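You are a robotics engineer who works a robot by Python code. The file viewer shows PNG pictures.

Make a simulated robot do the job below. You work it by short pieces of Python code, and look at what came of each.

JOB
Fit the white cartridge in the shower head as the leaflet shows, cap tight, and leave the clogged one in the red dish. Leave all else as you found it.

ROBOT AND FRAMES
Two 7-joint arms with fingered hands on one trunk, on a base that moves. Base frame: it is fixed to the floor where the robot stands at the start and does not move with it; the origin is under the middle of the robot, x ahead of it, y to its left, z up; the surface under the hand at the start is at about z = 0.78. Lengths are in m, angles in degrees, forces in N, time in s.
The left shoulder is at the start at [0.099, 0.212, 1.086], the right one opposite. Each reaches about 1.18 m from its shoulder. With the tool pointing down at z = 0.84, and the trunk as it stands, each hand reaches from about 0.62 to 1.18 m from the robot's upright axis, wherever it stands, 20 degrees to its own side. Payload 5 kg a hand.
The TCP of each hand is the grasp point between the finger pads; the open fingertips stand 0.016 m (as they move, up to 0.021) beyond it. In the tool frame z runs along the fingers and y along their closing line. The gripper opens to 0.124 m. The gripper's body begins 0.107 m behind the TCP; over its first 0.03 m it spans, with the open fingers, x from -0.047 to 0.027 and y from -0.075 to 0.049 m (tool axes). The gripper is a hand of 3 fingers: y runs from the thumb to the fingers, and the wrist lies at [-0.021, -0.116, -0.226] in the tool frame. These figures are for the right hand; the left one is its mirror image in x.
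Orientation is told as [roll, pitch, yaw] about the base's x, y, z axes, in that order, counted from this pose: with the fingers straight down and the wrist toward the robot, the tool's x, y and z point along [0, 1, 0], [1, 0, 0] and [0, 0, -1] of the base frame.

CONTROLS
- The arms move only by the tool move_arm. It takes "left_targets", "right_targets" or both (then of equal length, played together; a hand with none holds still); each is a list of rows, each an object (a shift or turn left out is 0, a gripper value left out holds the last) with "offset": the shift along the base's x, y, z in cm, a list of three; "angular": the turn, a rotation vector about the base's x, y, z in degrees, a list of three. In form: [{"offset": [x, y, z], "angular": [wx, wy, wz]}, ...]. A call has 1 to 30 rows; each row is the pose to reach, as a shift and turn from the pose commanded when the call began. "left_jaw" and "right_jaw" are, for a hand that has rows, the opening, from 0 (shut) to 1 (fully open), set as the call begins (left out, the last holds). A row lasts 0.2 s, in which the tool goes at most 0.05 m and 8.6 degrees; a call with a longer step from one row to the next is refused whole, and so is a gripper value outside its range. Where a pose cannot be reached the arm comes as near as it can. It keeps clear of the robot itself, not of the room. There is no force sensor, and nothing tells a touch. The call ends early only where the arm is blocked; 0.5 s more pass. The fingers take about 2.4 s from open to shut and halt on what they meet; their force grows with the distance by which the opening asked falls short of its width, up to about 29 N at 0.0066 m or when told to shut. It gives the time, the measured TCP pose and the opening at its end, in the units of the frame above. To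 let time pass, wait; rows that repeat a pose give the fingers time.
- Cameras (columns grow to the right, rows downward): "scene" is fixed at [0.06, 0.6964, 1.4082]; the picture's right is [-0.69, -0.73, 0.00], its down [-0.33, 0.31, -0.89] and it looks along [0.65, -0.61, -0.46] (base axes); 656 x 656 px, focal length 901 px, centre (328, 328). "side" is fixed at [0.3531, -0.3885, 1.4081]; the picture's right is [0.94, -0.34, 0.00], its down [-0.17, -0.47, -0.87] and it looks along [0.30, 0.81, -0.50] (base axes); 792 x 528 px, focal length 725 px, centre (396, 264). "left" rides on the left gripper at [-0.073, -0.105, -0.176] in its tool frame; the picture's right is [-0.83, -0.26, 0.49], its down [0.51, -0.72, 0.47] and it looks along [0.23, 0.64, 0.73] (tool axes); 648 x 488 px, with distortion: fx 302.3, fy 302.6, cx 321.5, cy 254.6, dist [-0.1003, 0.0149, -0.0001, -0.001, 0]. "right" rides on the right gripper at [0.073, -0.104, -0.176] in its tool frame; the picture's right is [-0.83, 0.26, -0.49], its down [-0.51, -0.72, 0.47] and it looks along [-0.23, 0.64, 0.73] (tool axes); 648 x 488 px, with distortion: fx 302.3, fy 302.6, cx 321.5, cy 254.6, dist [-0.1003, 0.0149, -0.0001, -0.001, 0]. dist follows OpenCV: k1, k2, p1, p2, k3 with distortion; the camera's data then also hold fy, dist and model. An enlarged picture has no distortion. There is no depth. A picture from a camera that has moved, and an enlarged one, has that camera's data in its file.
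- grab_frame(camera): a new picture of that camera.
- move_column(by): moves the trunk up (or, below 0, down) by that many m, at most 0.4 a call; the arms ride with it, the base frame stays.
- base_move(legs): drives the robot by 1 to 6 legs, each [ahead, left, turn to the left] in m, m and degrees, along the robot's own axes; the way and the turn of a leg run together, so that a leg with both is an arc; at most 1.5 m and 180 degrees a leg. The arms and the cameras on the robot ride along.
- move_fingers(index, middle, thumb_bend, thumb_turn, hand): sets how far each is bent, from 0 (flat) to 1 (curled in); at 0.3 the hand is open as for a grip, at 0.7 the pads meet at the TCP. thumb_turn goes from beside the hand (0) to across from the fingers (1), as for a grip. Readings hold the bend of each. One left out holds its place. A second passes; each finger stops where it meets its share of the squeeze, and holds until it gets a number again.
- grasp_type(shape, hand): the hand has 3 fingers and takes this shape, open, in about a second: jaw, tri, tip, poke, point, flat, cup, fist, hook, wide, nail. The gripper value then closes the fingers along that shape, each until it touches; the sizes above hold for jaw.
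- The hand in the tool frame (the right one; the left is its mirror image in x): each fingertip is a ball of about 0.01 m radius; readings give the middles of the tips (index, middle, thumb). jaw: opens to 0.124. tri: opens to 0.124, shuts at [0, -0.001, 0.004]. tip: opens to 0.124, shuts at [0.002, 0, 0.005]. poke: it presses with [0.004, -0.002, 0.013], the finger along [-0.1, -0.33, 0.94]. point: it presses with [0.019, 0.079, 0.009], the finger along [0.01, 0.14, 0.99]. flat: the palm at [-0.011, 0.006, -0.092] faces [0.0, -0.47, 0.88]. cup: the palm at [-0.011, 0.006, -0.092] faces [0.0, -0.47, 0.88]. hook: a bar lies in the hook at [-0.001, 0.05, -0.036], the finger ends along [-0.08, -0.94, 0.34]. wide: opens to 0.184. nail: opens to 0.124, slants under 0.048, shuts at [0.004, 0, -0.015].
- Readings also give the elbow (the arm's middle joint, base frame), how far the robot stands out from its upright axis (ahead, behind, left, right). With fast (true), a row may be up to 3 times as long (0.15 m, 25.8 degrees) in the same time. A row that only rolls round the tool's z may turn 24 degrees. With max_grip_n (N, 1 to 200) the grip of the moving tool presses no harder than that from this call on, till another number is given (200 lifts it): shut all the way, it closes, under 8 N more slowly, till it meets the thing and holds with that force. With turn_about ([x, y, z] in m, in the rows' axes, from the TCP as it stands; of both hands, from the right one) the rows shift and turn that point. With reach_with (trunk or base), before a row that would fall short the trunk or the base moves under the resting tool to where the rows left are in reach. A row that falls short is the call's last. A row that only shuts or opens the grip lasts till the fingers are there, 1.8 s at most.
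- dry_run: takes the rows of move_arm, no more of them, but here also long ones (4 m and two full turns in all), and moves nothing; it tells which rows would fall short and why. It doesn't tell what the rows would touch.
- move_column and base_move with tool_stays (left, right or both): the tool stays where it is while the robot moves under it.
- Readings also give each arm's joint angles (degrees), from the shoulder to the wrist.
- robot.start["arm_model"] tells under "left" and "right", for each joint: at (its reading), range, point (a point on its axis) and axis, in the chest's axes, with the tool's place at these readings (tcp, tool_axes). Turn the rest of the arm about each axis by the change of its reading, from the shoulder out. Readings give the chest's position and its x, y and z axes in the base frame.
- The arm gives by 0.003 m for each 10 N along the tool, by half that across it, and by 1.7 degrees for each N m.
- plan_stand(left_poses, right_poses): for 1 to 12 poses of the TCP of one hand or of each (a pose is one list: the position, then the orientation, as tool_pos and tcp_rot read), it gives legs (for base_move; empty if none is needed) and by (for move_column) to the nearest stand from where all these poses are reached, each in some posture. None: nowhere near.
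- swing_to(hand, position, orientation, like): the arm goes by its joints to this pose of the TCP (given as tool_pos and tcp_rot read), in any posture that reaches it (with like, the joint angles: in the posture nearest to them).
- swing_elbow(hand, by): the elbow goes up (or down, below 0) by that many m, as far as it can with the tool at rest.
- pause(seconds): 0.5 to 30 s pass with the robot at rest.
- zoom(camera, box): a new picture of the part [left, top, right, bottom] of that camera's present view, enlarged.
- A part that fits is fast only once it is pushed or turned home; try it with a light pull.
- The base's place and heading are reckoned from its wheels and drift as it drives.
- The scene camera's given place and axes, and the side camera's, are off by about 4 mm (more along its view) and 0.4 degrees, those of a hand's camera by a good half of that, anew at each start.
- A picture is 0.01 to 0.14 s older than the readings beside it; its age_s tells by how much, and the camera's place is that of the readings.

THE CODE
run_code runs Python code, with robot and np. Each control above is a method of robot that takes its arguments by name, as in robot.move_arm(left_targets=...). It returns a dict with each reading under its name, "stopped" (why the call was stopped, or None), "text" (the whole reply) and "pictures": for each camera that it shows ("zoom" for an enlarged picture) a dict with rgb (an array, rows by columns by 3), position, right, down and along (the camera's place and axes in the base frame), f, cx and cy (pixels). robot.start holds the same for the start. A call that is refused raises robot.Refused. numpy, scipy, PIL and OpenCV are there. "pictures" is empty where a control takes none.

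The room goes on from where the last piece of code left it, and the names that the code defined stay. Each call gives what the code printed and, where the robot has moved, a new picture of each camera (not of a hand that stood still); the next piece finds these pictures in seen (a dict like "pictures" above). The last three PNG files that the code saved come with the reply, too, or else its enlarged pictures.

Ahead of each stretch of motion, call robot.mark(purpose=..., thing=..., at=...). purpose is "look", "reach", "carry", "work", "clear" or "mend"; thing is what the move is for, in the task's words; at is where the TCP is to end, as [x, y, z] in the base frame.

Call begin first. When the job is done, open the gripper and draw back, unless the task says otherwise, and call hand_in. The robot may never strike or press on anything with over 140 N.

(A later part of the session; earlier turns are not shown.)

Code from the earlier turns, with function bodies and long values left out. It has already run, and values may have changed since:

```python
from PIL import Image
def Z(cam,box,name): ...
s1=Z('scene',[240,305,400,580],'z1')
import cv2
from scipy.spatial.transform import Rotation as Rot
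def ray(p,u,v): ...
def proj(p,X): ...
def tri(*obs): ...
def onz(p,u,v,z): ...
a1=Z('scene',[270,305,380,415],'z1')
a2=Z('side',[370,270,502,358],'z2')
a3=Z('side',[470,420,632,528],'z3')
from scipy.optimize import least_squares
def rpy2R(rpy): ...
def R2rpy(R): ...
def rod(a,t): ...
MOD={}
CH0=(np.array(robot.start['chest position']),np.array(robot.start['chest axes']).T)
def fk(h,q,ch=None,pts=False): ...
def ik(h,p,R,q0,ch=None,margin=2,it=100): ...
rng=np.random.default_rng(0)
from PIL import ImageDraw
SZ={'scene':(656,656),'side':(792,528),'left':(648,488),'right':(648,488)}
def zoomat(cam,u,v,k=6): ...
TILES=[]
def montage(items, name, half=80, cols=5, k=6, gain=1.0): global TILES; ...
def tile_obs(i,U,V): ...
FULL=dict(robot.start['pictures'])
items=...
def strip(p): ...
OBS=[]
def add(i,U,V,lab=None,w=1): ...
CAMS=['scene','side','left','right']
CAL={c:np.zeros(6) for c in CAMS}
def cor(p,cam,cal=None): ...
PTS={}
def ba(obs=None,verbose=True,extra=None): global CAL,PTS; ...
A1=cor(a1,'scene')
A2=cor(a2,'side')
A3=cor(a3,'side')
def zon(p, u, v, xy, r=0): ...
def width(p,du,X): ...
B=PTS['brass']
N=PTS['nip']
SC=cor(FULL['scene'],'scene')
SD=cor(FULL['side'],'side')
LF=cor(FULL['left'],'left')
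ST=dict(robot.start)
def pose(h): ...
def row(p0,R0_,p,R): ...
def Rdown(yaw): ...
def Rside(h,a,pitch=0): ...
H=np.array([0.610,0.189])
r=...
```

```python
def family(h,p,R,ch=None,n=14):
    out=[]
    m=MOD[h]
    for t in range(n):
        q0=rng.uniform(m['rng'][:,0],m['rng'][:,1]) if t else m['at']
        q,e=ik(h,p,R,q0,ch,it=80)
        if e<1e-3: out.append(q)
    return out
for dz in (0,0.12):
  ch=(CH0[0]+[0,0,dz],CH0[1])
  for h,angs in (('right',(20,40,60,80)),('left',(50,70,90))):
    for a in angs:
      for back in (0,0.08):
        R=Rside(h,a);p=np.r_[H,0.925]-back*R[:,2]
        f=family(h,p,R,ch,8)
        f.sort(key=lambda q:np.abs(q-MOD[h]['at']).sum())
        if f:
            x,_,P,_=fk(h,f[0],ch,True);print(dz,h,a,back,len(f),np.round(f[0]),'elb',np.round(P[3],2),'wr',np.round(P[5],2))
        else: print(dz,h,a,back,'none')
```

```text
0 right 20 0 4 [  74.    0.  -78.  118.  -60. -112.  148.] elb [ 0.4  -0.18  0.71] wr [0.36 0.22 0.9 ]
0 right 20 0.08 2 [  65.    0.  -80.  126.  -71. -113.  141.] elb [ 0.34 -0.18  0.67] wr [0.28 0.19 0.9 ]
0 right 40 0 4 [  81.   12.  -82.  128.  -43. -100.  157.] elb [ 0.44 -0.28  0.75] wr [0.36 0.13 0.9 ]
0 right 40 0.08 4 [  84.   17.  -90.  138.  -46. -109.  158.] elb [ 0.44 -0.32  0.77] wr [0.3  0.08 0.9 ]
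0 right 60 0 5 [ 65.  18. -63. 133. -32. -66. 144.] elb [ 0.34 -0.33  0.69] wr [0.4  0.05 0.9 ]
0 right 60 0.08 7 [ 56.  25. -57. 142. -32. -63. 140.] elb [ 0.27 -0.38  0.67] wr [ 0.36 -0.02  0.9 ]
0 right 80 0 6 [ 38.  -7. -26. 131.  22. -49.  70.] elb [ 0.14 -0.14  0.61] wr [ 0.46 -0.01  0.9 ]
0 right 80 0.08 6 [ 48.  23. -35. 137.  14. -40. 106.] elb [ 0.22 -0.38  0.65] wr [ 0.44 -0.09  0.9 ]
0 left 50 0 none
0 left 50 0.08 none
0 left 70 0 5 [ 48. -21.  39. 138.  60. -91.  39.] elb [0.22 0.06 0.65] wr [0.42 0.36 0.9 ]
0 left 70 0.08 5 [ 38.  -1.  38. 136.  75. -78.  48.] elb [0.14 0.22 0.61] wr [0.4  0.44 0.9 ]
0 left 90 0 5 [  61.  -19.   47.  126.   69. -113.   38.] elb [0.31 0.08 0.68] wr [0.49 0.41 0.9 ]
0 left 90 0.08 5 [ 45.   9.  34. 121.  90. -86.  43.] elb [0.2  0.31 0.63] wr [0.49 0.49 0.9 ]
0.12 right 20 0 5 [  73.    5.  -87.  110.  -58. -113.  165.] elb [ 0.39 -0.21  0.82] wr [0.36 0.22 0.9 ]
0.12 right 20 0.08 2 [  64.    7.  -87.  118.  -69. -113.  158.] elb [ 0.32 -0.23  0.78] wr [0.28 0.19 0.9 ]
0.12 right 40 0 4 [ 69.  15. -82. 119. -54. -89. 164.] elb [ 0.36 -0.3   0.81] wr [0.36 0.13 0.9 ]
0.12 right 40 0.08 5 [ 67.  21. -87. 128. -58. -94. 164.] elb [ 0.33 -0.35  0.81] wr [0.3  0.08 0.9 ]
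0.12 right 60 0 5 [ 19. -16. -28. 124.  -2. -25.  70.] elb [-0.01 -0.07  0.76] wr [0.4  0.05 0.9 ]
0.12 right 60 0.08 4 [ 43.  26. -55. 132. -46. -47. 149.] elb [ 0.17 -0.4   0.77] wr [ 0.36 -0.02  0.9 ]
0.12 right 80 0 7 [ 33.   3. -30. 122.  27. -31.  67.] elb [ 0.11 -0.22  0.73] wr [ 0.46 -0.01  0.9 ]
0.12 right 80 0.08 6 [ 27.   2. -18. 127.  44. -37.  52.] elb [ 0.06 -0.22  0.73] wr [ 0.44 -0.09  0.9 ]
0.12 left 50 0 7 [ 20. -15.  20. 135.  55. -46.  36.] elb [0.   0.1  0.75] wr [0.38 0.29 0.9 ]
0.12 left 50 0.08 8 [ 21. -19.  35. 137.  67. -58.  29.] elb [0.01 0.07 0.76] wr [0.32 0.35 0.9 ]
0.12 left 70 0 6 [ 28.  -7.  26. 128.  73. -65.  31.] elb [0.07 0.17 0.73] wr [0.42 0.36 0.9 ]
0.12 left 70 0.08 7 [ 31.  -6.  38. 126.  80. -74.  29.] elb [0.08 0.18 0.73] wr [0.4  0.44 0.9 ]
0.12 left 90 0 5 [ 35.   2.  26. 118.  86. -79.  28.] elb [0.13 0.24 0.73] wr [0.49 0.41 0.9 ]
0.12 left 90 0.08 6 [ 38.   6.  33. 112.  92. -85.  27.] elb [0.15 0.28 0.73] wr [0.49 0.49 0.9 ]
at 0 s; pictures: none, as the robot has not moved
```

```python
def track(h,poses,q0,ch=None,show=1):
    q=np.array(q0,float)
    for i,(p,R) in enumerate(poses):
        q,e=ik(h,np.array(p),R,q,ch,margin=1)
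        if i%show==0 or i==len(poses)-1:
            x,_,P,_=fk(h,q,ch,True);print(np.round(p,3),np.round(R2rpy(R)),np.round(q),'e%.4f'%e,'elb',np.round(P[3],2),'wr',np.round(P[5],2))
    return q
p0,_=pose('right')
ps=[(p0+(np.r_[H,1.06]-p0)*t,Rdown(-60*t)) for t in np.linspace(0,1,9)]+[(np.r_[H,0.987],Rdown(y)) for y in range(-60,190,10)]
track('right',ps,ST['right_joint angles'],show=2);
```

```text
[ 0.693 -0.007  1.135] [0. 0. 0.] [ 128.   27.  -56.  111.   65. -114.   70.] e0.0000 elb [ 0.54 -0.4   1.12] wr [ 0.58 -0.03  1.36]
[0.672 0.042 1.116] [  0.   0. -15.] [ 139.   23.  -72.  110.   71. -114.   93.] e0.0000 elb [ 0.54 -0.37  1.2 ] wr [0.55 0.05 1.34]
[0.652 0.091 1.098] [  0.   0. -30.] [ 148.   16.  -83.  107.   81. -114.  114.] e0.0000 elb [ 0.53 -0.31  1.27] wr [0.54 0.13 1.32]
[0.631 0.14  1.079] [  0.   0. -45.] [ 154.    7.  -91.  101.   91. -114.  133.] e0.0000 elb [ 0.52 -0.24  1.31] wr [0.53 0.21 1.3 ]
[0.61  0.189 1.06 ] [  0.   0. -60.] [ 157.   -2.  -97.   93.  102. -114.  148.] e0.0000 elb [ 0.51 -0.16  1.33] wr [0.53 0.28 1.29]
[0.61  0.189 0.987] [  0.   0. -50.] [ 153.   -1. -100.  100.   95. -107.  145.] e0.0000 elb [ 0.53 -0.17  1.3 ] wr [0.52 0.26 1.21]
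[0.61  0.189 0.987] [  0.   0. -30.] [ 153.    3.  -99.  107.   86. -100.  129.] e0.0000 elb [ 0.53 -0.2   1.3 ] wr [0.5  0.23 1.21]
[0.61  0.189 0.987] [  0.   0. -10.] [153.   8. -98. 112.  79. -91. 113.] e0.0000 elb [ 0.53 -0.25  1.29] wr [0.49 0.19 1.21]
[0.61  0.189 0.987] [ 0.  0. 10.] [151.  14. -97. 115.  74. -81.  95.] e0.0000 elb [ 0.53 -0.29  1.28] wr [0.5  0.15 1.21]
[0.61  0.189 0.987] [ 0.  0. 30.] [148.  18. -95. 116.  74. -70.  75.] e0.0000 elb [ 0.53 -0.33  1.26] wr [0.52 0.11 1.21]
[0.61  0.189 0.987] [ 0.  0. 50.] [145.  22. -93. 115.  80. -60.  50.] e0.0000 elb [ 0.53 -0.36  1.23] wr [0.55 0.09 1.21]
[0.61  0.189 0.987] [ 0.  0. 70.] [141.  23. -90. 111.  92. -55.  22.] e0.0000 elb [ 0.54 -0.37  1.2 ] wr [0.59 0.07 1.21]
[0.61  0.189 0.987] [ 0.  0. 90.] [136.  22. -86. 105. 105. -59.  -7.] e0.0000 elb [ 0.55 -0.36  1.17] wr [0.63 0.07 1.21]
[0.61  0.189 0.987] [  0.   0. 110.] [131.  19. -81.  98. 116. -68. -32.] e0.0001 elb [ 0.56 -0.33  1.13] wr [0.67 0.09 1.21]
[0.61  0.189 0.987] [  0.   0. 130.] [129.  15. -78.  91. 122. -79. -52.] e0.0000 elb [ 0.57 -0.3   1.12] wr [0.7  0.11 1.21]
[0.61  0.189 0.987] [  0.   0. 150.] [128.  10. -77.  84. 126. -92. -70.] e0.0000 elb [ 0.58 -0.26  1.11] wr [0.72 0.15 1.21]
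[0.61  0.189 0.987] [  0.   0. 170.] [ 128.    5.  -77.   79.  128. -104.  -86.] e0.0000 elb [ 0.58 -0.21  1.11] wr [0.73 0.19 1.21]
[0.61  0.189 0.987] [  0.   0. 180.] [ 128.    2.  -77.   77.  127. -110.  -94.] e0.0000 elb [ 0.58 -0.2   1.11] wr [0.73 0.21 1.21]
at 0 s; pictures: none, as the robot has not moved
```

```python
from scipy.spatial.transform import Slerp
CMD={'left':(np.array(ST['left_tool_pos']),Rdown(0)),'right':(np.array(ST['right_tool_pos']),Rdown(0))}
LOG=[]
def upd(r):
    for k,v in r.items():
        if k not in('text','pictures'): ST[k]=v
    for c,p in r.get('pictures',{}).items():
        if c in SZ: FULL[c]=p
def show(h):
    print(h,'pos',ST[h+'_tool_pos'],'rot',ST[h+'_tcp_rot'],'gap',ST[h+'_finger_gap'],'cmd',CMD[h][0],np.round(R2rpy(CMD[h][1]),1))
    print('  tips',ST[h+'_fingertips'],'bend',ST[h+'_bend']);print('  q',ST[h+'_joint angles'],'elb',ST[h+'_elbow'],'t',ST['time'],'stopped',ST['stopped'],'chest',ST['chest position'])
def path(h,way,v=0.04,w=8.0,ease=True,smooth=0.0,n=None,start=None):
    # way: list of (p,R); a flowing path through them, cut into rows
    pts=[start or CMD[h]]+[(np.array(p,float),R) for p,R in way]
    P=[];Q=[]
    for (a,Ra),(b,Rb) in zip(pts[:-1],pts[1:]):
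        rv=Rot.from_matrix(Rb@Ra.T).as_rotvec();L=max(np.linalg.norm(b-a)/v,np.degrees(np.linalg.norm(rv))/w)
        m=max(2,int(L*20))
        for t in np.arange(m)/m: P.append(a+(b-a)*t);Q.append(Rot.from_rotvec(rv*t).as_matrix()@Ra)
    P.append(pts[-1][0]);Q.append(pts[-1][1]);P=np.array(P)
    if smooth>0:
        k=int(smooth*20);Pp=np.r_[2*P[0]-P[k:0:-1],P,2*P[-1]-P[-2:-k-2:-1]] if k<len(P)-1 else None
        if Pp is not None: P=np.array([Pp[i:i+2*k+1].mean(0) for i in range(len(P))])
    L=(len(P)-1)/20
    if n is None: n=max(1,int(np.ceil(L*(1.25 if ease else 1))))
    t=np.arange(1,n+1)/n
    if ease:
        a=0.2;s=np.where(t<a,t*t/(2*a),np.where(t>1-a,(1-a)-(1-t)**2/(2*a),t-a/2))/(1-a)
    else: s=t
    out=[]
    for x in s*(len(P)-1):
        i=min(int(x),len(P)-2);f=x-i
        out.append((P[i]*(1-f)+P[i+1]*f,Rot.from_rotvec(Rot.from_matrix(Q[i+1]@Q[i].T).as_rotvec()*f).as_matrix()@Q[i]))
    out[-1]=pts[-1]
    return out
def play(jaw=None,dry=False,quiet=False,**kw):
    hs=[h for h in('left','right') if h in kw];ps={h:list(kw.pop(h)) for h in hs}
    n=max(len(p) for p in ps.values())
    for h in hs: ps[h]+=[ps[h][-1]]*(n-len(ps[h]))
    for s in range(0,n,30):
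        args={h+'_targets':[row(*CMD[h],p,R) for p,R in ps[h][s:s+30]] for h in hs}
        if dry:
            print(robot.dry_run(**args)['text']);return
        if jaw is not None and s==0:
            for h,j in (jaw.items() if isinstance(jaw,dict) else [(hs[0],jaw)]): args[h+'_jaw']=j
        r=robot.move_arm(**args,**kw);upd(r)
        for h in hs: CMD[h]=ps[h][s:s+30][-1]
        LOG.append((dict(ST),dict(CMD)))
        if r['stopped']:
            print('STOPPED',r['text'])
            for h in hs: CMD[h]=pose(h)
            break
    if not quiet:
        for h in hs: show(h)
    return r
def mark(purpose,thing,at): robot.mark(purpose=purpose,thing=thing,at=[round(float(x),4) for x in at])
def tcp_for(xy,z,R,off): # TCP such that the tool point off=(x,y) lies over xy
    return np.r_[np.array(xy[:2])-(R@np.r_[off,0])[:2],z]
Rg=Rdown(-50);OFFC=np.array([-0.002,0.0])
pre=tcp_for(H,1.062,Rg,OFFC)
ps=path('right',[(pre+[0.015,-0.04,0.02],Rdown(-42)),(pre,Rg)],smooth=0.8)
print(len(ps));play(right=ps,dry=True)
mark('reach','cap',tcp_for(H,0.987,Rg,OFFC))
r=play(right=ps,jaw=0.62)
print(r['text'])
```

```text
8
every row is in reach
right fingertips at the last pose, as now bent (base frame): [[0.665, 0.142, 1.057], [0.646, 0.125, 1.056], [0.566, 0.246, 1.059]]
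right pos [0.6128, 0.19, 1.0627] rot [-0.4, -0.1, -50.2] gap 0.0771 cmd [0.6115 0.1903 1.062 ] [  0.   0. -50.]
  tips [[0.0077, 0.0485, 0.0048], [-0.0149, 0.0486, 0.0053], [0.0, -0.0488, 0.0041]] bend [0.45, 0.46, 0.45, 0.99]
  q [155.9, -0.1, -94.3, 95.9, 96.6, -112.8, 139.9] elb [0.5145, -0.1743, 1.3214] t 2.1 stopped None chest [0.0817, -0.0009, 1.0982]
time: 2.1
left_tool_pos: [0.6685, 0.5364, 1.0956]
left_tcp_rot: [0.0, 0.0, 0.0]
left_finger_gap: 0.1236
left_shape: jaw
left_bend: [0.3, 0.3, 0.3, 0.97]
left_fingertips: [[-0.0084, 0.0715, 0.0038], [0.0159, 0.0705, 0.0048], [-0.0005, -0.0719, 0.0018]]
left_joint angles: [85.9, 62.2, -1.5, 105.0, 65.9, -108.1, 14.7]
left_elbow: [0.2949, 0.6362, 0.9705]
right_tool_pos: [0.6128, 0.19, 1.0627]
right_tcp_rot: [-0.4, -0.1, -50.2]
right_finger_gap: 0.0771
right_shape: jaw
right_bend: [0.45, 0.46, 0.45, 0.99]
right_fingertips: [[0.0077, 0.0485, 0.0048], [-0.0149, 0.0486, 0.0053], [0.0, -0.0488, 0.0041]]
right_joint angles: [155.9, -0.1, -94.3, 95.9, 96.6, -112.8, 139.9]
right_elbow: [0.5145, -0.1743, 1.3214]
right joints allow a turn about the tool's z of: [50.0, -290.0]
trunk travel left (down, up): [-0.275, 0.288]
robot x, y, heading: [0.0005, 0.0002, -0.1]
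stands out: [0.764, 0.297, 0.722, 0.278]
chest position: [0.0817, -0.0009, 1.0982]
chest axes: [[0.8081, 0.0001, -0.589], [0.0001, 1.0, 0.0002], [0.589, -0.0002, 0.8081]]
at 2 s; pictures: scene, right, side
```

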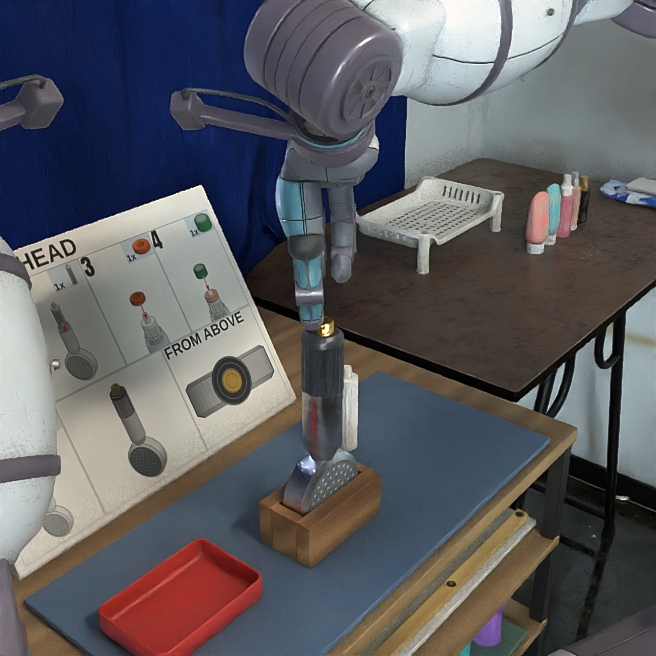

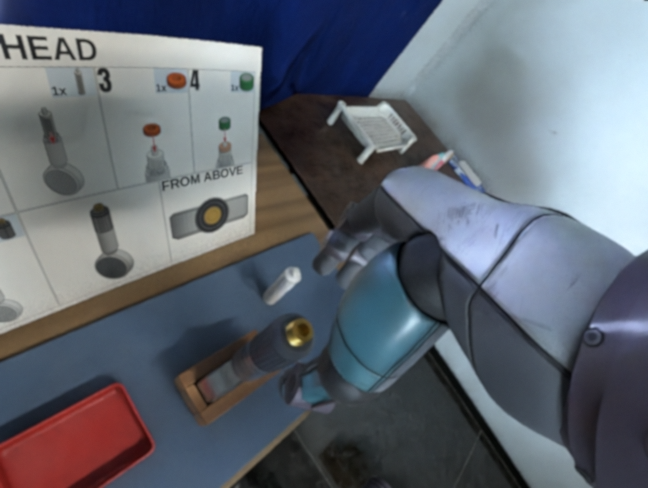

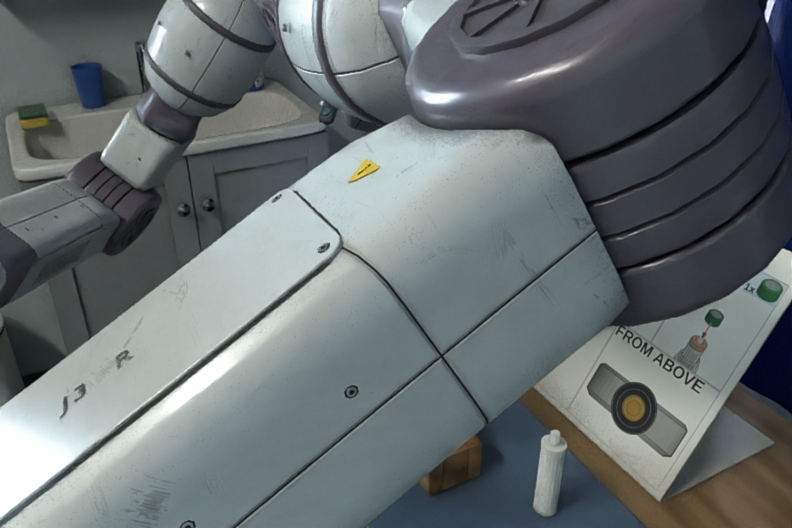

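```python
def items_for(cam,names):
    q=cor(FULL[cam],cam);out=[]
    for n in names:
        u,v=proj(q,PTS[n] if isinstance(n,str) else n[1]);out.append((n if isinstance(n,str) else n[0],cam,u,v))
    return out
tipW=lambda h,i: pose(h)[0]+pose(h)[1]@np.array(ST[h+'_fingertips'][i])
it=items_for('right',['brass','nip','frBR','lfTR','matFR','blkNL','blkFR'])+items_for('scene',[('idx',tipW('right',0)),('mid',tipW('right',1)),('th',tipW('right',2))])
montage(it,'m1',gain=1.3,half=100)
zz=zoomat('right',295,320,3);Image.fromarray(zz['rgb']).save('z2.png')
```

```text
at 2 s; pictures: m1.png, z2.png
```

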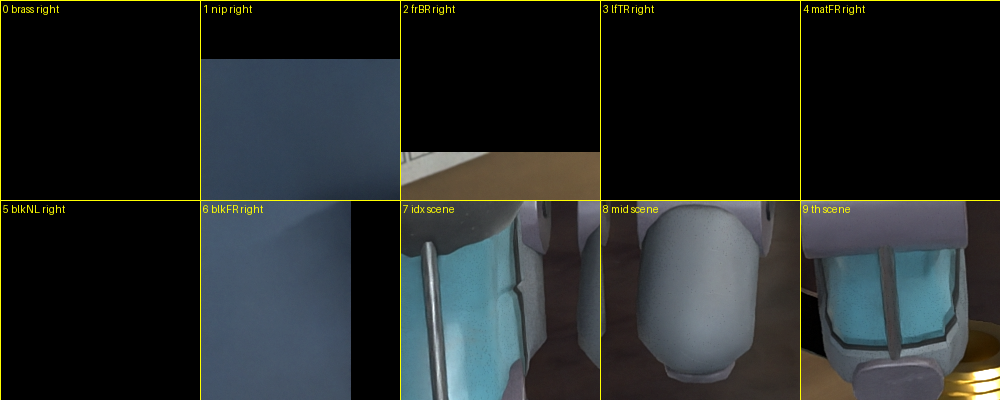

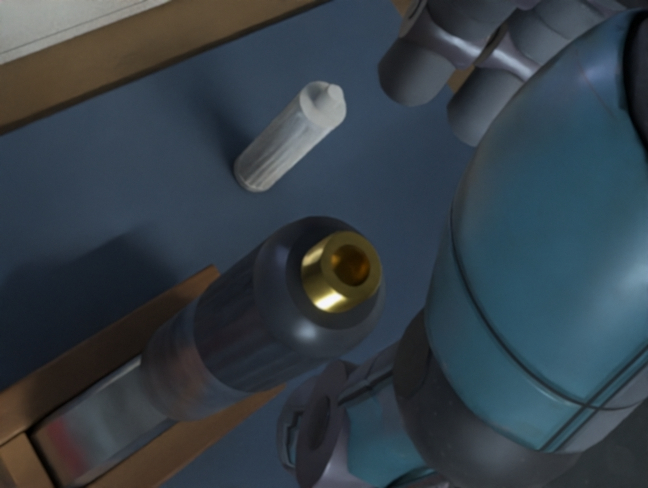

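```python
def fresh(*cams):
    for c in cams or CAMS:
        r=robot.grab_frame(camera=c);FULL[c]=r['pictures'][c]
    return r
r=fresh();print(r.keys())
it=items_for('right',['brass','nip','frBR','lfTR','matFR','blkNL','blkFR'])+items_for('right',[('idx',tipW('right',0)),('mid',tipW('right',1)),('th',tipW('right',2))])
montage(it,'m1',gain=1.3,half=100)
```

```text
dict_keys(['stopped', 'text', 'taken', 'pictures'])
at 2 s; pictures: m1.png
```

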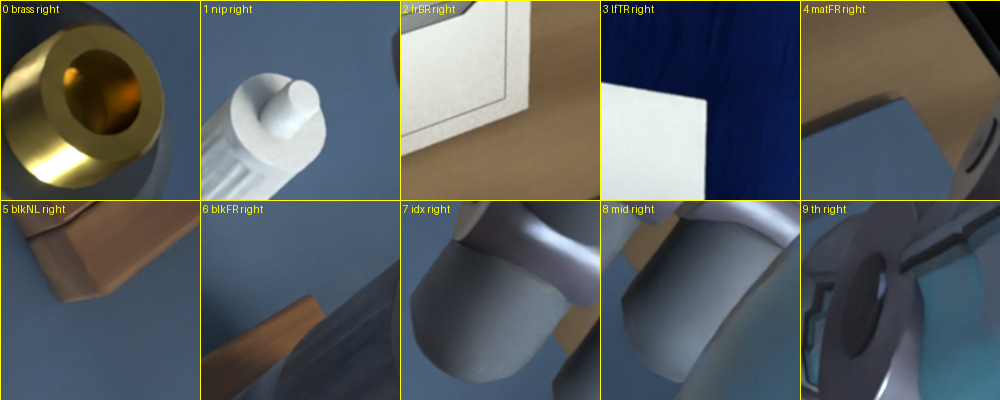

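```python
add(0,102,92);add(1,304,97);add(2,505,97,w=.5);add(3,707,100,w=.5);add(4,903,97,w=.4);add(5,104,295,w=.4);add(6,311,295,w=.4)
ba()
H=PTS['brass'][:2].copy();print(H)
```

```text
scene [-1.7  2.2  3.6] [-0.22 -0.1   0.22]
side [ 1.  -2.1  2.1] [0.17 0.01 0.14]
left [0.4 0.1 0.5] [-0.02  0.01 -0.01]
right [ 1.6  1.5 -2.7] [-0.06  0.05 -0.07]
blkFR [0.6491 0.1401 0.8379]
blkNL [0.5691 0.2449 0.838 ]
blkNR [0.5827 0.1314 0.8382]
brass [0.6096 0.1882 1.0277]
frBL [0.7638 0.4467 0.7909]
frBR [0.8218 0.0495 0.7913]
lfTR [0.9684 0.0615 1.0447]
matFL [0.7253 0.4678 0.7878]
matFR [ 0.7931 -0.0853  0.7885]
nip [0.6938 0.0724 0.898 ]
[0.6096 0.1882]
at 2 s; pictures: none, as the robot has not moved
```

```python
OFFC=np.array([-0.003,0.001]);ZC=0.988
g=tcp_for(H,ZC,Rg,OFFC)
play(right=path('right',[(g,Rg)],v=0.03),quiet=True)
play(right=[(g,Rg)],jaw=0.0)
fresh('scene','right')
b0=Z('scene',[240,305,400,580],'z1')
zz=zoomat('right',320,290,3);Image.fromarray(zz['rgb']).save('z2.png')
```

```text
right pos [0.6115, 0.1908, 0.9875] rot [-0.1, 0.0, -50.3] gap 0.0279 cmd [0.6112 0.1909 0.988 ] [  0.   0. -50.]
  tips [[0.0078, 0.0227, 0.0045], [-0.0156, 0.0228, 0.0054], [0.0005, -0.0296, 0.0035]] bend [0.61, 0.62, 0.58, 1.0]
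  q [151.2, -0.8, -98.0, 99.3, 93.2, -109.4, 144.4] elb [0.5325, -0.1696, 1.2863] t 5.8 stopped None chest [0.082, -0.0005, 1.0986]
at 6 s; pictures: scene, right, side, z1.png, z2.png
```

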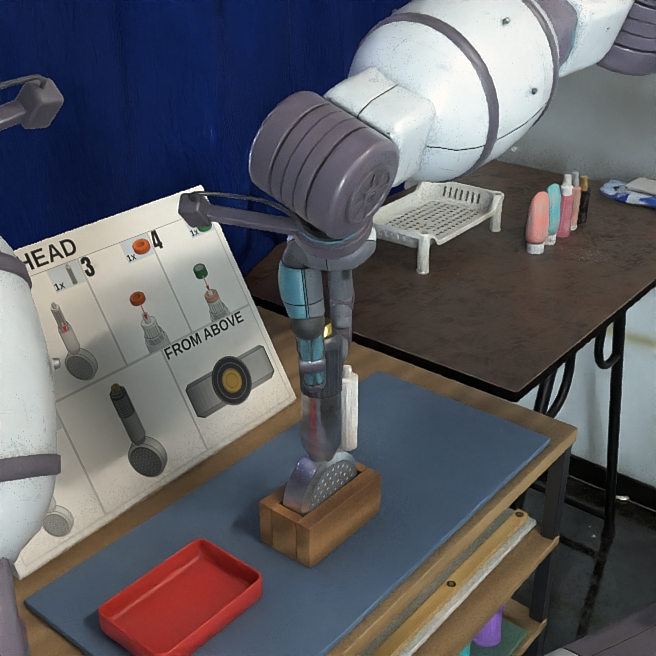

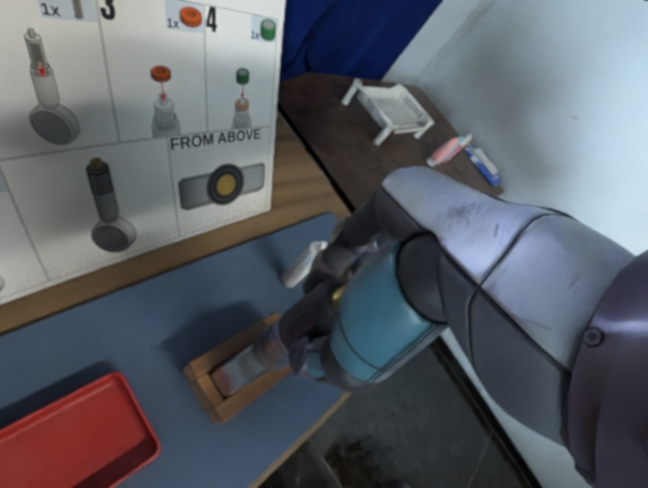

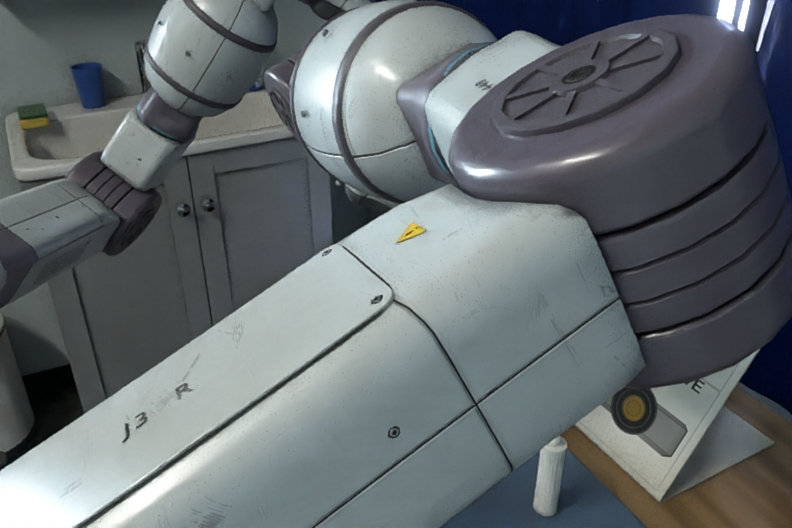

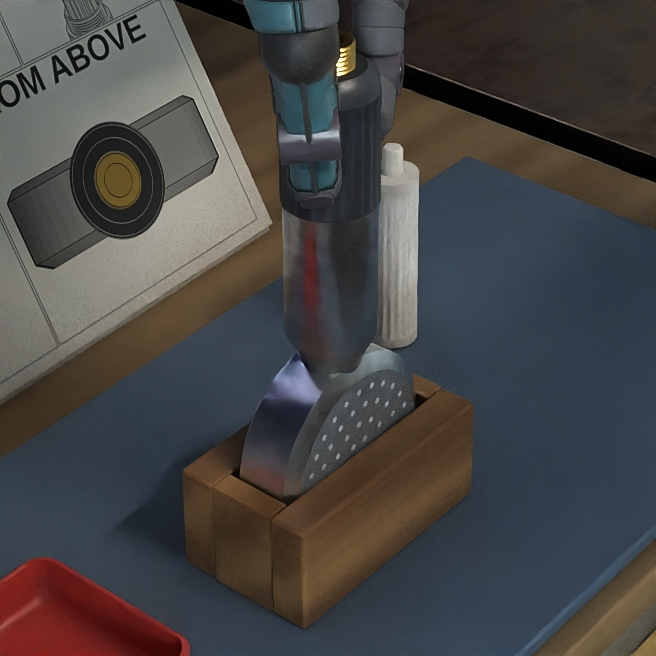

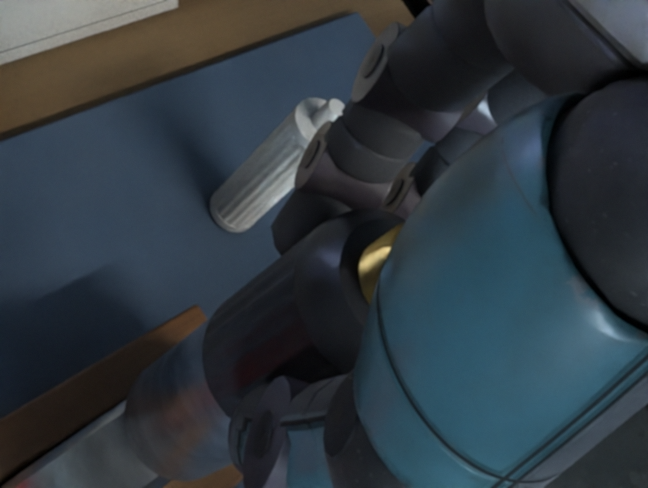

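```python
def circle(c,r,R=np.eye(3),n=72):
    t=np.linspace(0,2*np.pi,n);return np.array(c)+(R@np.array([r*np.cos(t),r*np.sin(t),0*t])).T
def overlay(p,cam,curves,name,gain=1.3,up=1):
    q=cor(p,cam);im=Image.fromarray(np.clip(p['rgb']*float(gain),0,255).astype(np.uint8))
    if up!=1: im=im.resize((int(im.width*up),int(im.height*up)),Image.BICUBIC)
    d=ImageDraw.Draw(im)
    for k,c in enumerate(curves):
        uv=(proj(q,c)+0.5)*up-0.5
        for u,v in uv: d.point((u,v),fill=[(0,255,0),(255,255,0),(255,0,255),(0,255,255),(255,60,60)][k%5])
    im.save(name+'.png')
def zoom3(cam,X,k=6):
    u,v=proj(cor(FULL[cam],cam),X);return zoomat(cam,u,v,k)
cur=[circle(np.r_[H,0.9565],0.0203),circle(np.r_[H,1.007],0.0203),circle(np.r_[H,1.0277],0.0101),circle(np.r_[H,1.017],0.0101),circle(np.r_[H,0.897],0.019)]
overlay(zoom3('right',np.r_[H,0.97],4),'right',cur,'z1',1.8,1.4)
overlay(zoom3('scene',np.r_[H,0.985],6),'scene',cur,'z2',1.5,1.2)
```

```text
at 6 s; pictures: z1.png, z2.png
```

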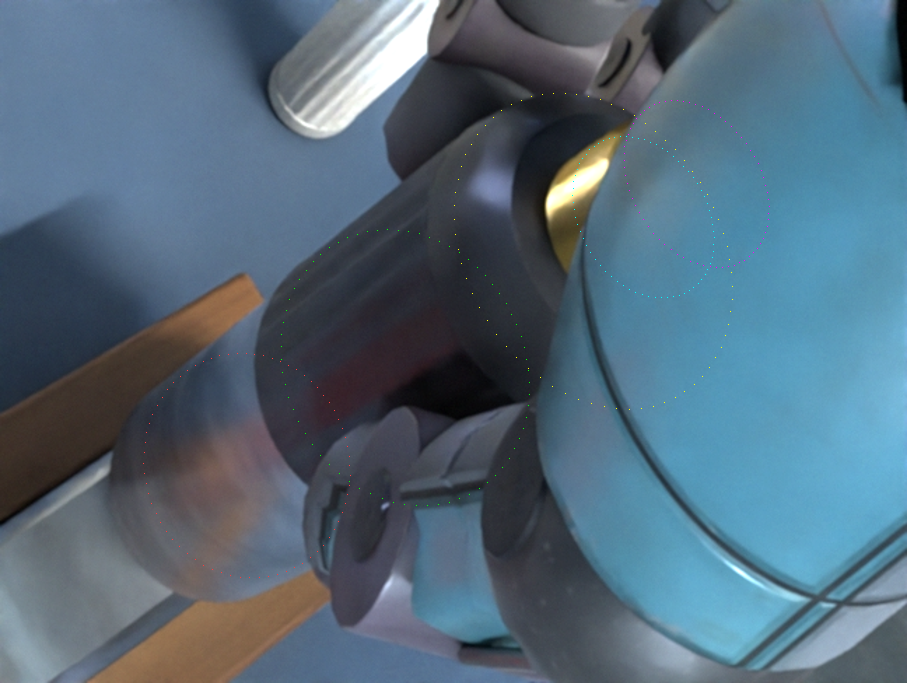

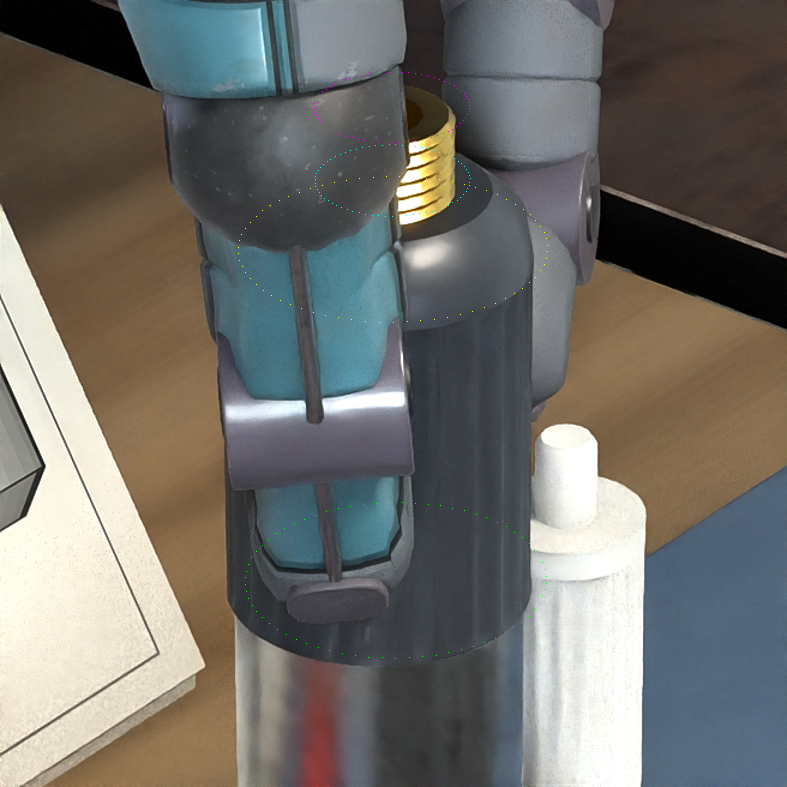

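```python
OFFC=np.array([-0.001,-0.0012])
def turn(xy,off,y0,y1,z0,z1,step=14,ease=True):
    n=int(np.ceil(abs(y1-y0)/step*(1.25 if ease else 1)));t=np.arange(1,n+1)/n;a=0.2
    s=np.where(t<a,t*t/(2*a),np.where(t>1-a,(1-a)-(1-t)**2/(2*a),t-a/2))/(1-a) if ease else t
    return [(tcp_for(xy,z0+(z1-z0)*x,Rdown(y0+(y1-y0)*x),off),Rdown(y0+(y1-y0)*x)) for x in s]
mark('work','cap',tcp_for(H,ZC,Rdown(170),OFFC))
r=play(right=turn(H,OFFC,-50,-22,ZC,ZC,step=7))
fresh('scene','right')
b1=Z('scene',[240,305,400,580],'z1')
overlay(zoom3('scene',np.r_[H,0.985],6),'scene',cur,'z2',1.5,1.2)
```

```text
right pos [0.6121, 0.19, 0.9875] rot [-0.2, 0.0, -22.3] gap 0.0265 cmd [0.611  0.1886 0.988 ] [  0.   0. -22.]
  tips [[0.0093, 0.0238, 0.0049], [-0.0169, 0.0209, 0.0049], [0.003, -0.0293, 0.0042]] bend [0.61, 0.63, 0.58, 1.0]
  q [151.2, 5.3, -96.8, 108.5, 81.6, -98.9, 122.3] elb [0.5322, -0.2211, 1.2875] t 7.3 stopped None chest [0.0829, -0.0005, 1.0992]
at 7 s; pictures: scene, right, side, z1.png, z2.png
```

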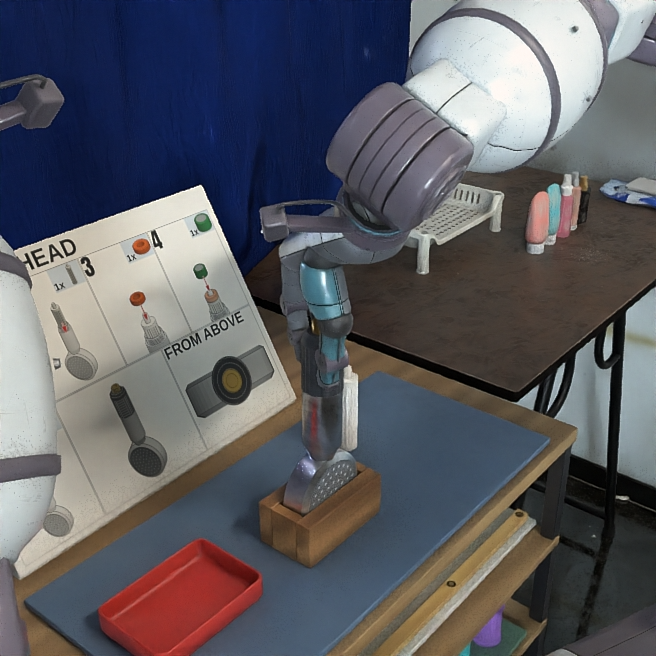

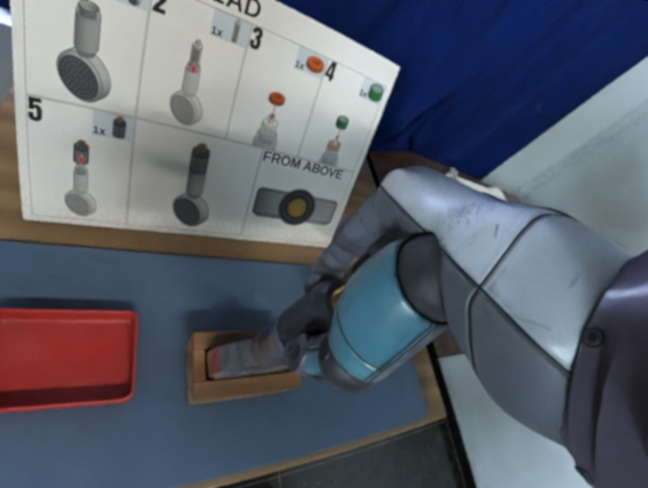

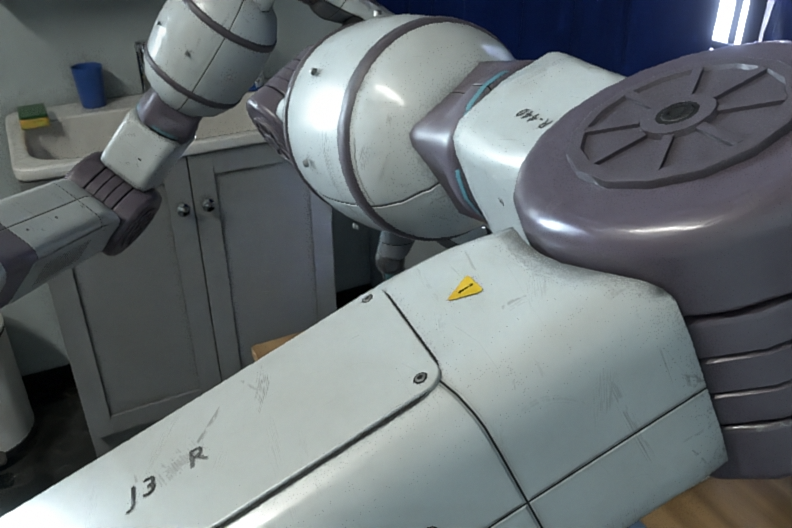

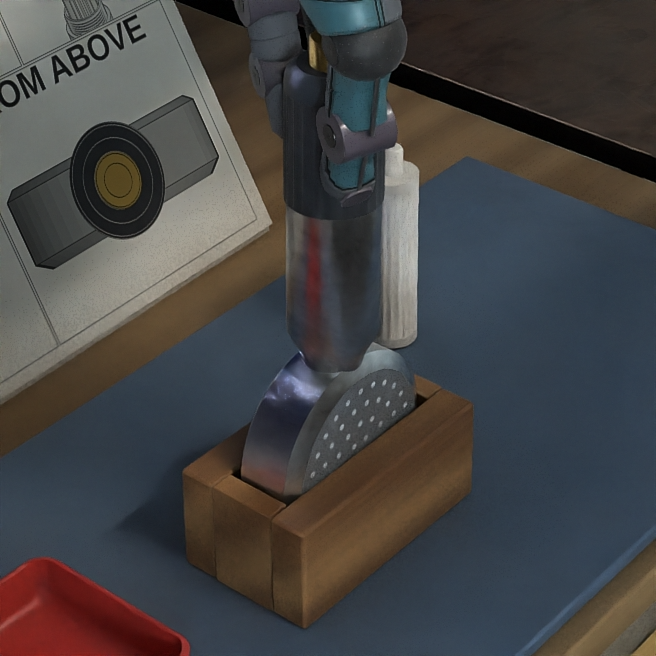

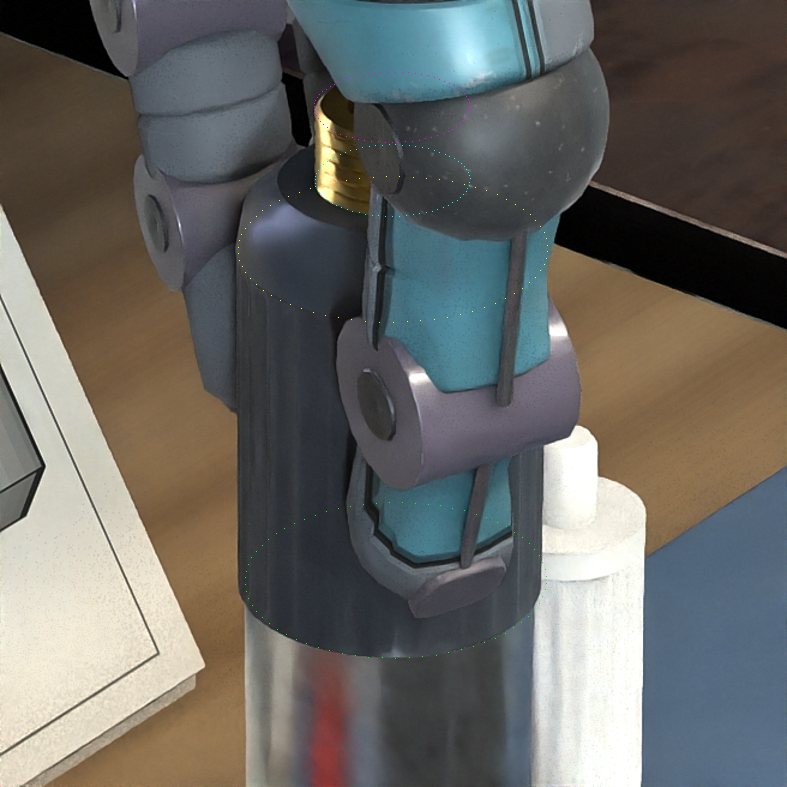

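```python
def shift(a,b,box):
    g=lambda p:cv2.cvtColor(p['rgb'],cv2.COLOR_RGB2GRAY)[box[1]:box[3],box[0]:box[2]].astype(np.float32)
    W=np.eye(2,3,dtype=np.float32)
    try: cc,W=cv2.findTransformECC(g(a),g(b),W,cv2.MOTION_TRANSLATION,(3,100,1e-6),None,3);return np.round(W[:,2],2),round(cc,3)
    except Exception as e: return None
print('block',shift(s1,b1,(170,500,340,640)),shift(s1,b1,(420,390,490,520)))
ps=turn(H,OFFC,-22,170,ZC,ZC+0.0015,step=13)
play(right=ps,dry=True)
r=play(right=ps)
print([l for l in r['text'].split('\n') if 'allow' in l])
fresh('scene','right','side')
b2=Z('scene',[240,305,400,580],'z1')
print('block',shift(s1,b2,(170,500,340,640)),shift(s1,b2,(420,390,490,520)))
overlay(zoom3('scene',np.r_[H,0.985],6),'scene',cur,'z2',1.5,1.2)
overlay(zoom3('right',np.r_[H,0.97],4),'right',cur,'z3',1.8,1.4)
```

```text
block (array([0.01, 0.09], dtype=float32), 0.994) (array([-0.04, -0.01], dtype=float32), 0.993)
right hand would fall short: row 17, 18, 19 (row 17: joint 1, 7 at its end (1 is at the shoulder); short by 0.002 m and 92.0 degrees; another posture of the arm reaches the last pose; with reach_with the robot looks for a place from which the rows are in reach)
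right fingertips at the last pose, as now bent (base frame): [[0.584, 0.184, 0.984], [0.591, 0.208, 0.984], [0.637, 0.18, 0.985]]
right pos [0.6081, 0.188, 0.9884] rot [-0.2, 0.0, 170.0] gap 0.0263 cmd [0.6082 0.1874 0.9895] [  0.   0. 170.]
  tips [[0.0086, 0.0219, 0.0048], [-0.0145, 0.022, 0.0049], [0.0017, -0.0291, 0.0042]] bend [0.62, 0.63, 0.58, 1.0]
  q [129.8, 5.0, -78.8, 79.1, 129.4, -102.6, -86.9] elb [0.5801, -0.2176, 1.1228] t 11.6 stopped None chest [0.0833, -0.0003, 1.0975]
["right joints allow a turn about the tool's z of: [270.0, -80.0]"]
block (array([0.09, 0.01], dtype=float32), 0.997) (array([-0.25,  0.05], dtype=float32), 0.963)
at 12 s; pictures: scene, right, side, z1.png, z2.png, z3.png
```

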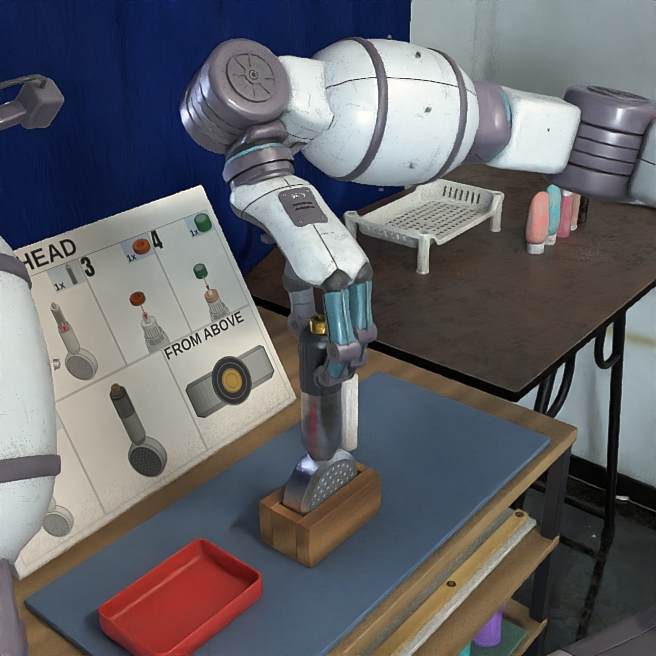

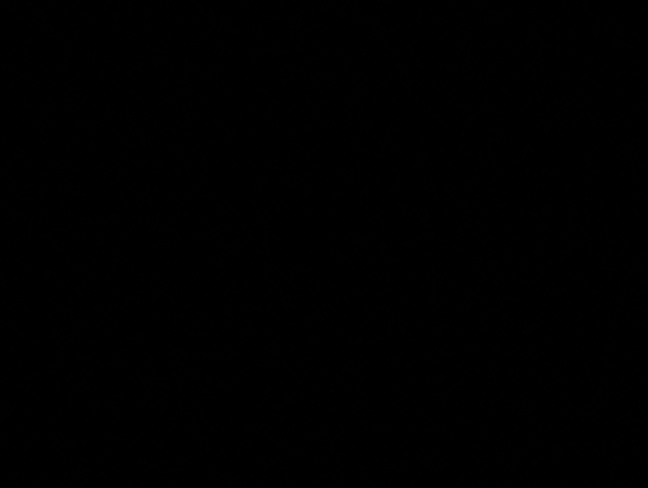

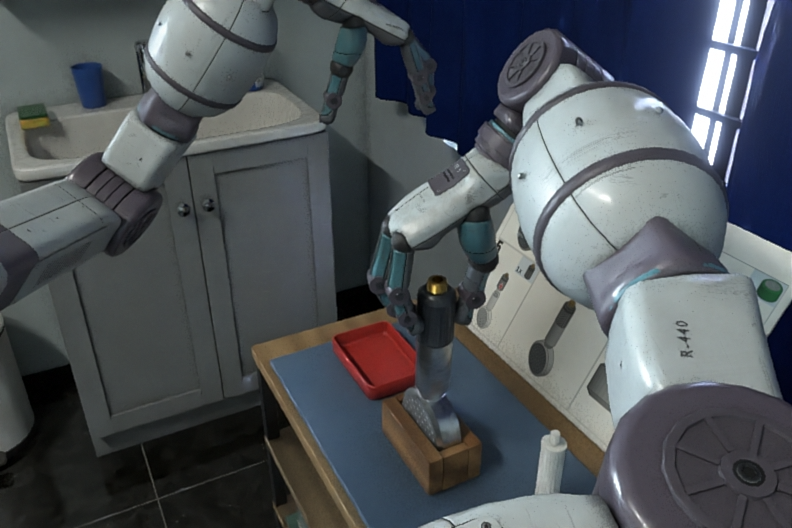

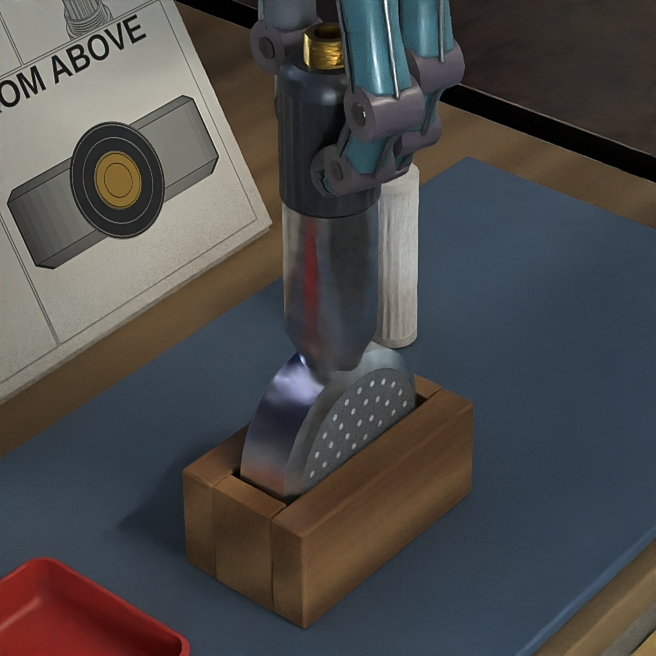

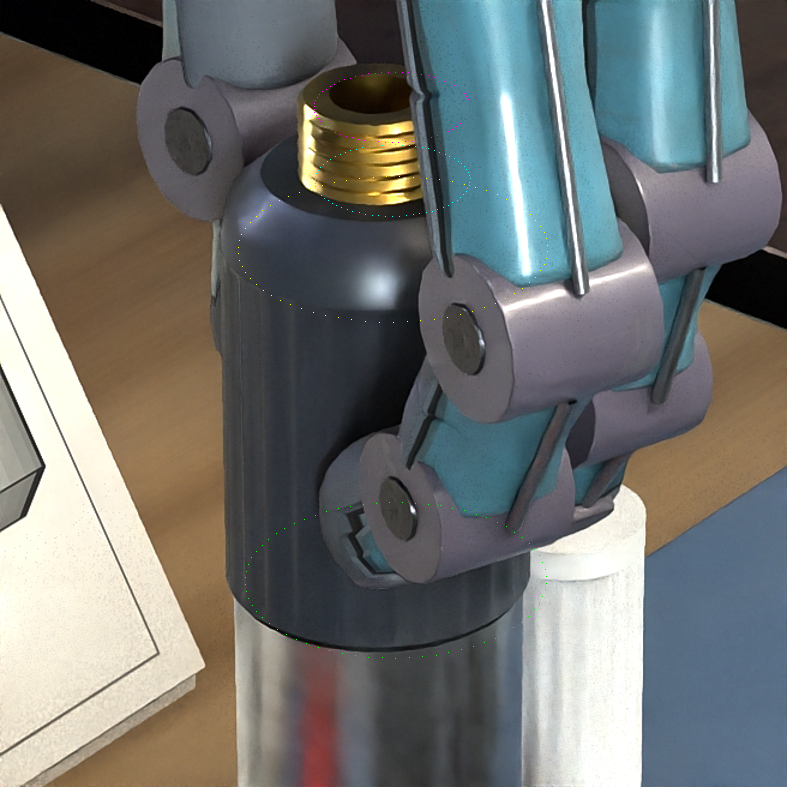

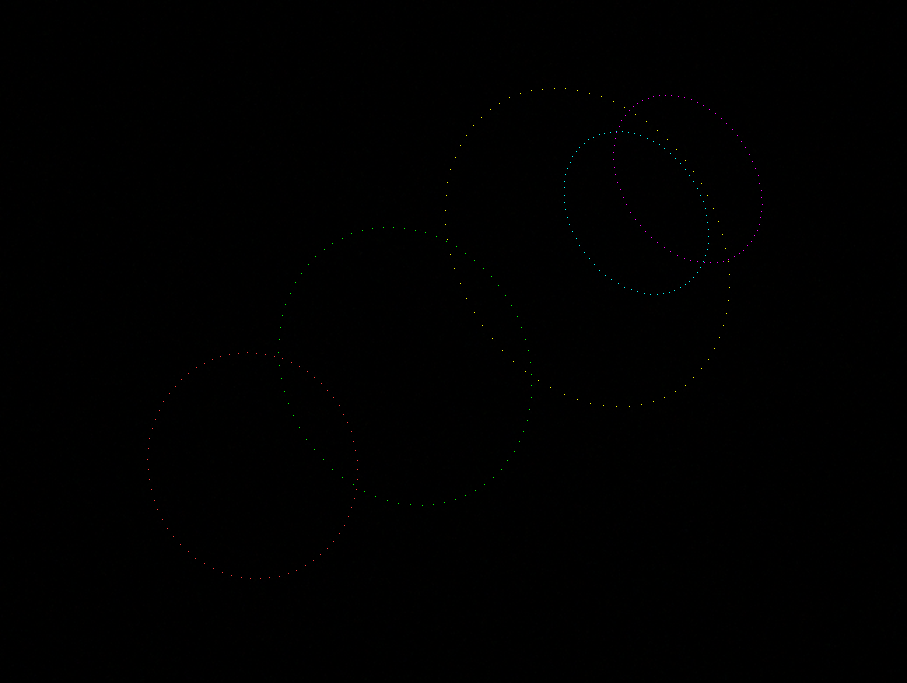

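```python
overlay(zoom3('side',np.r_[H,0.98],6),'side',cur,'z1',1.5,1.2)
p=zoom3('scene',np.r_[H,0.955],6);Image.fromarray(np.clip(p['rgb']*1.8,0,255).astype(np.uint8)).crop((178,228,478,428)).resize((900,600),Image.BICUBIC).save('z2.png')
def camdist(h,q):
    x,R,P,_=fk(h,q,None,True);c=x+R@np.array([0.073*(1 if h=='right' else -1),-0.104,-0.176])
    a,b=P[4],P[5];t=np.clip((c-a)@(b-a)/((b-a)@(b-a)),0,1);return np.linalg.norm(c-a-t*(b-a))
q=np.array(ST['right_joint angles'])
for y in range(170,50,-10):
    q,e=ik('right',np.r_[H,0.988],Rdown(y),q);print(y,np.round(q),round(camdist('right',q),3))
```

```text
170 [ 130.    5.  -79.   79.  129. -103.  -87.] 0.029
160 [130.   7. -79.  82. 129. -97. -79.] 0.035
150 [130.  10. -79.  85. 128. -90. -71.] 0.048
140 [130.  13. -80.  88. 127. -84. -63.] 0.062
130 [131.  15. -81.  91. 125. -77. -54.] 0.076
120 [132.  17. -83.  95. 122. -71. -44.] 0.088
110 [134.  20. -85.  98. 118. -65. -33.] 0.098
100 [137.  21. -87. 102. 114. -60. -22.] 0.105
90 [140.  22. -90. 105. 109. -55.  -9.] 0.107
80 [143.  23. -94. 108. 102. -51.   6.] 0.107
70 [147.  23. -97. 111.  96. -50.  21.] 0.107
60 [150.  22. -99. 113.  89. -50.  37.] 0.107
at 12 s; pictures: z1.png, z2.png
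```

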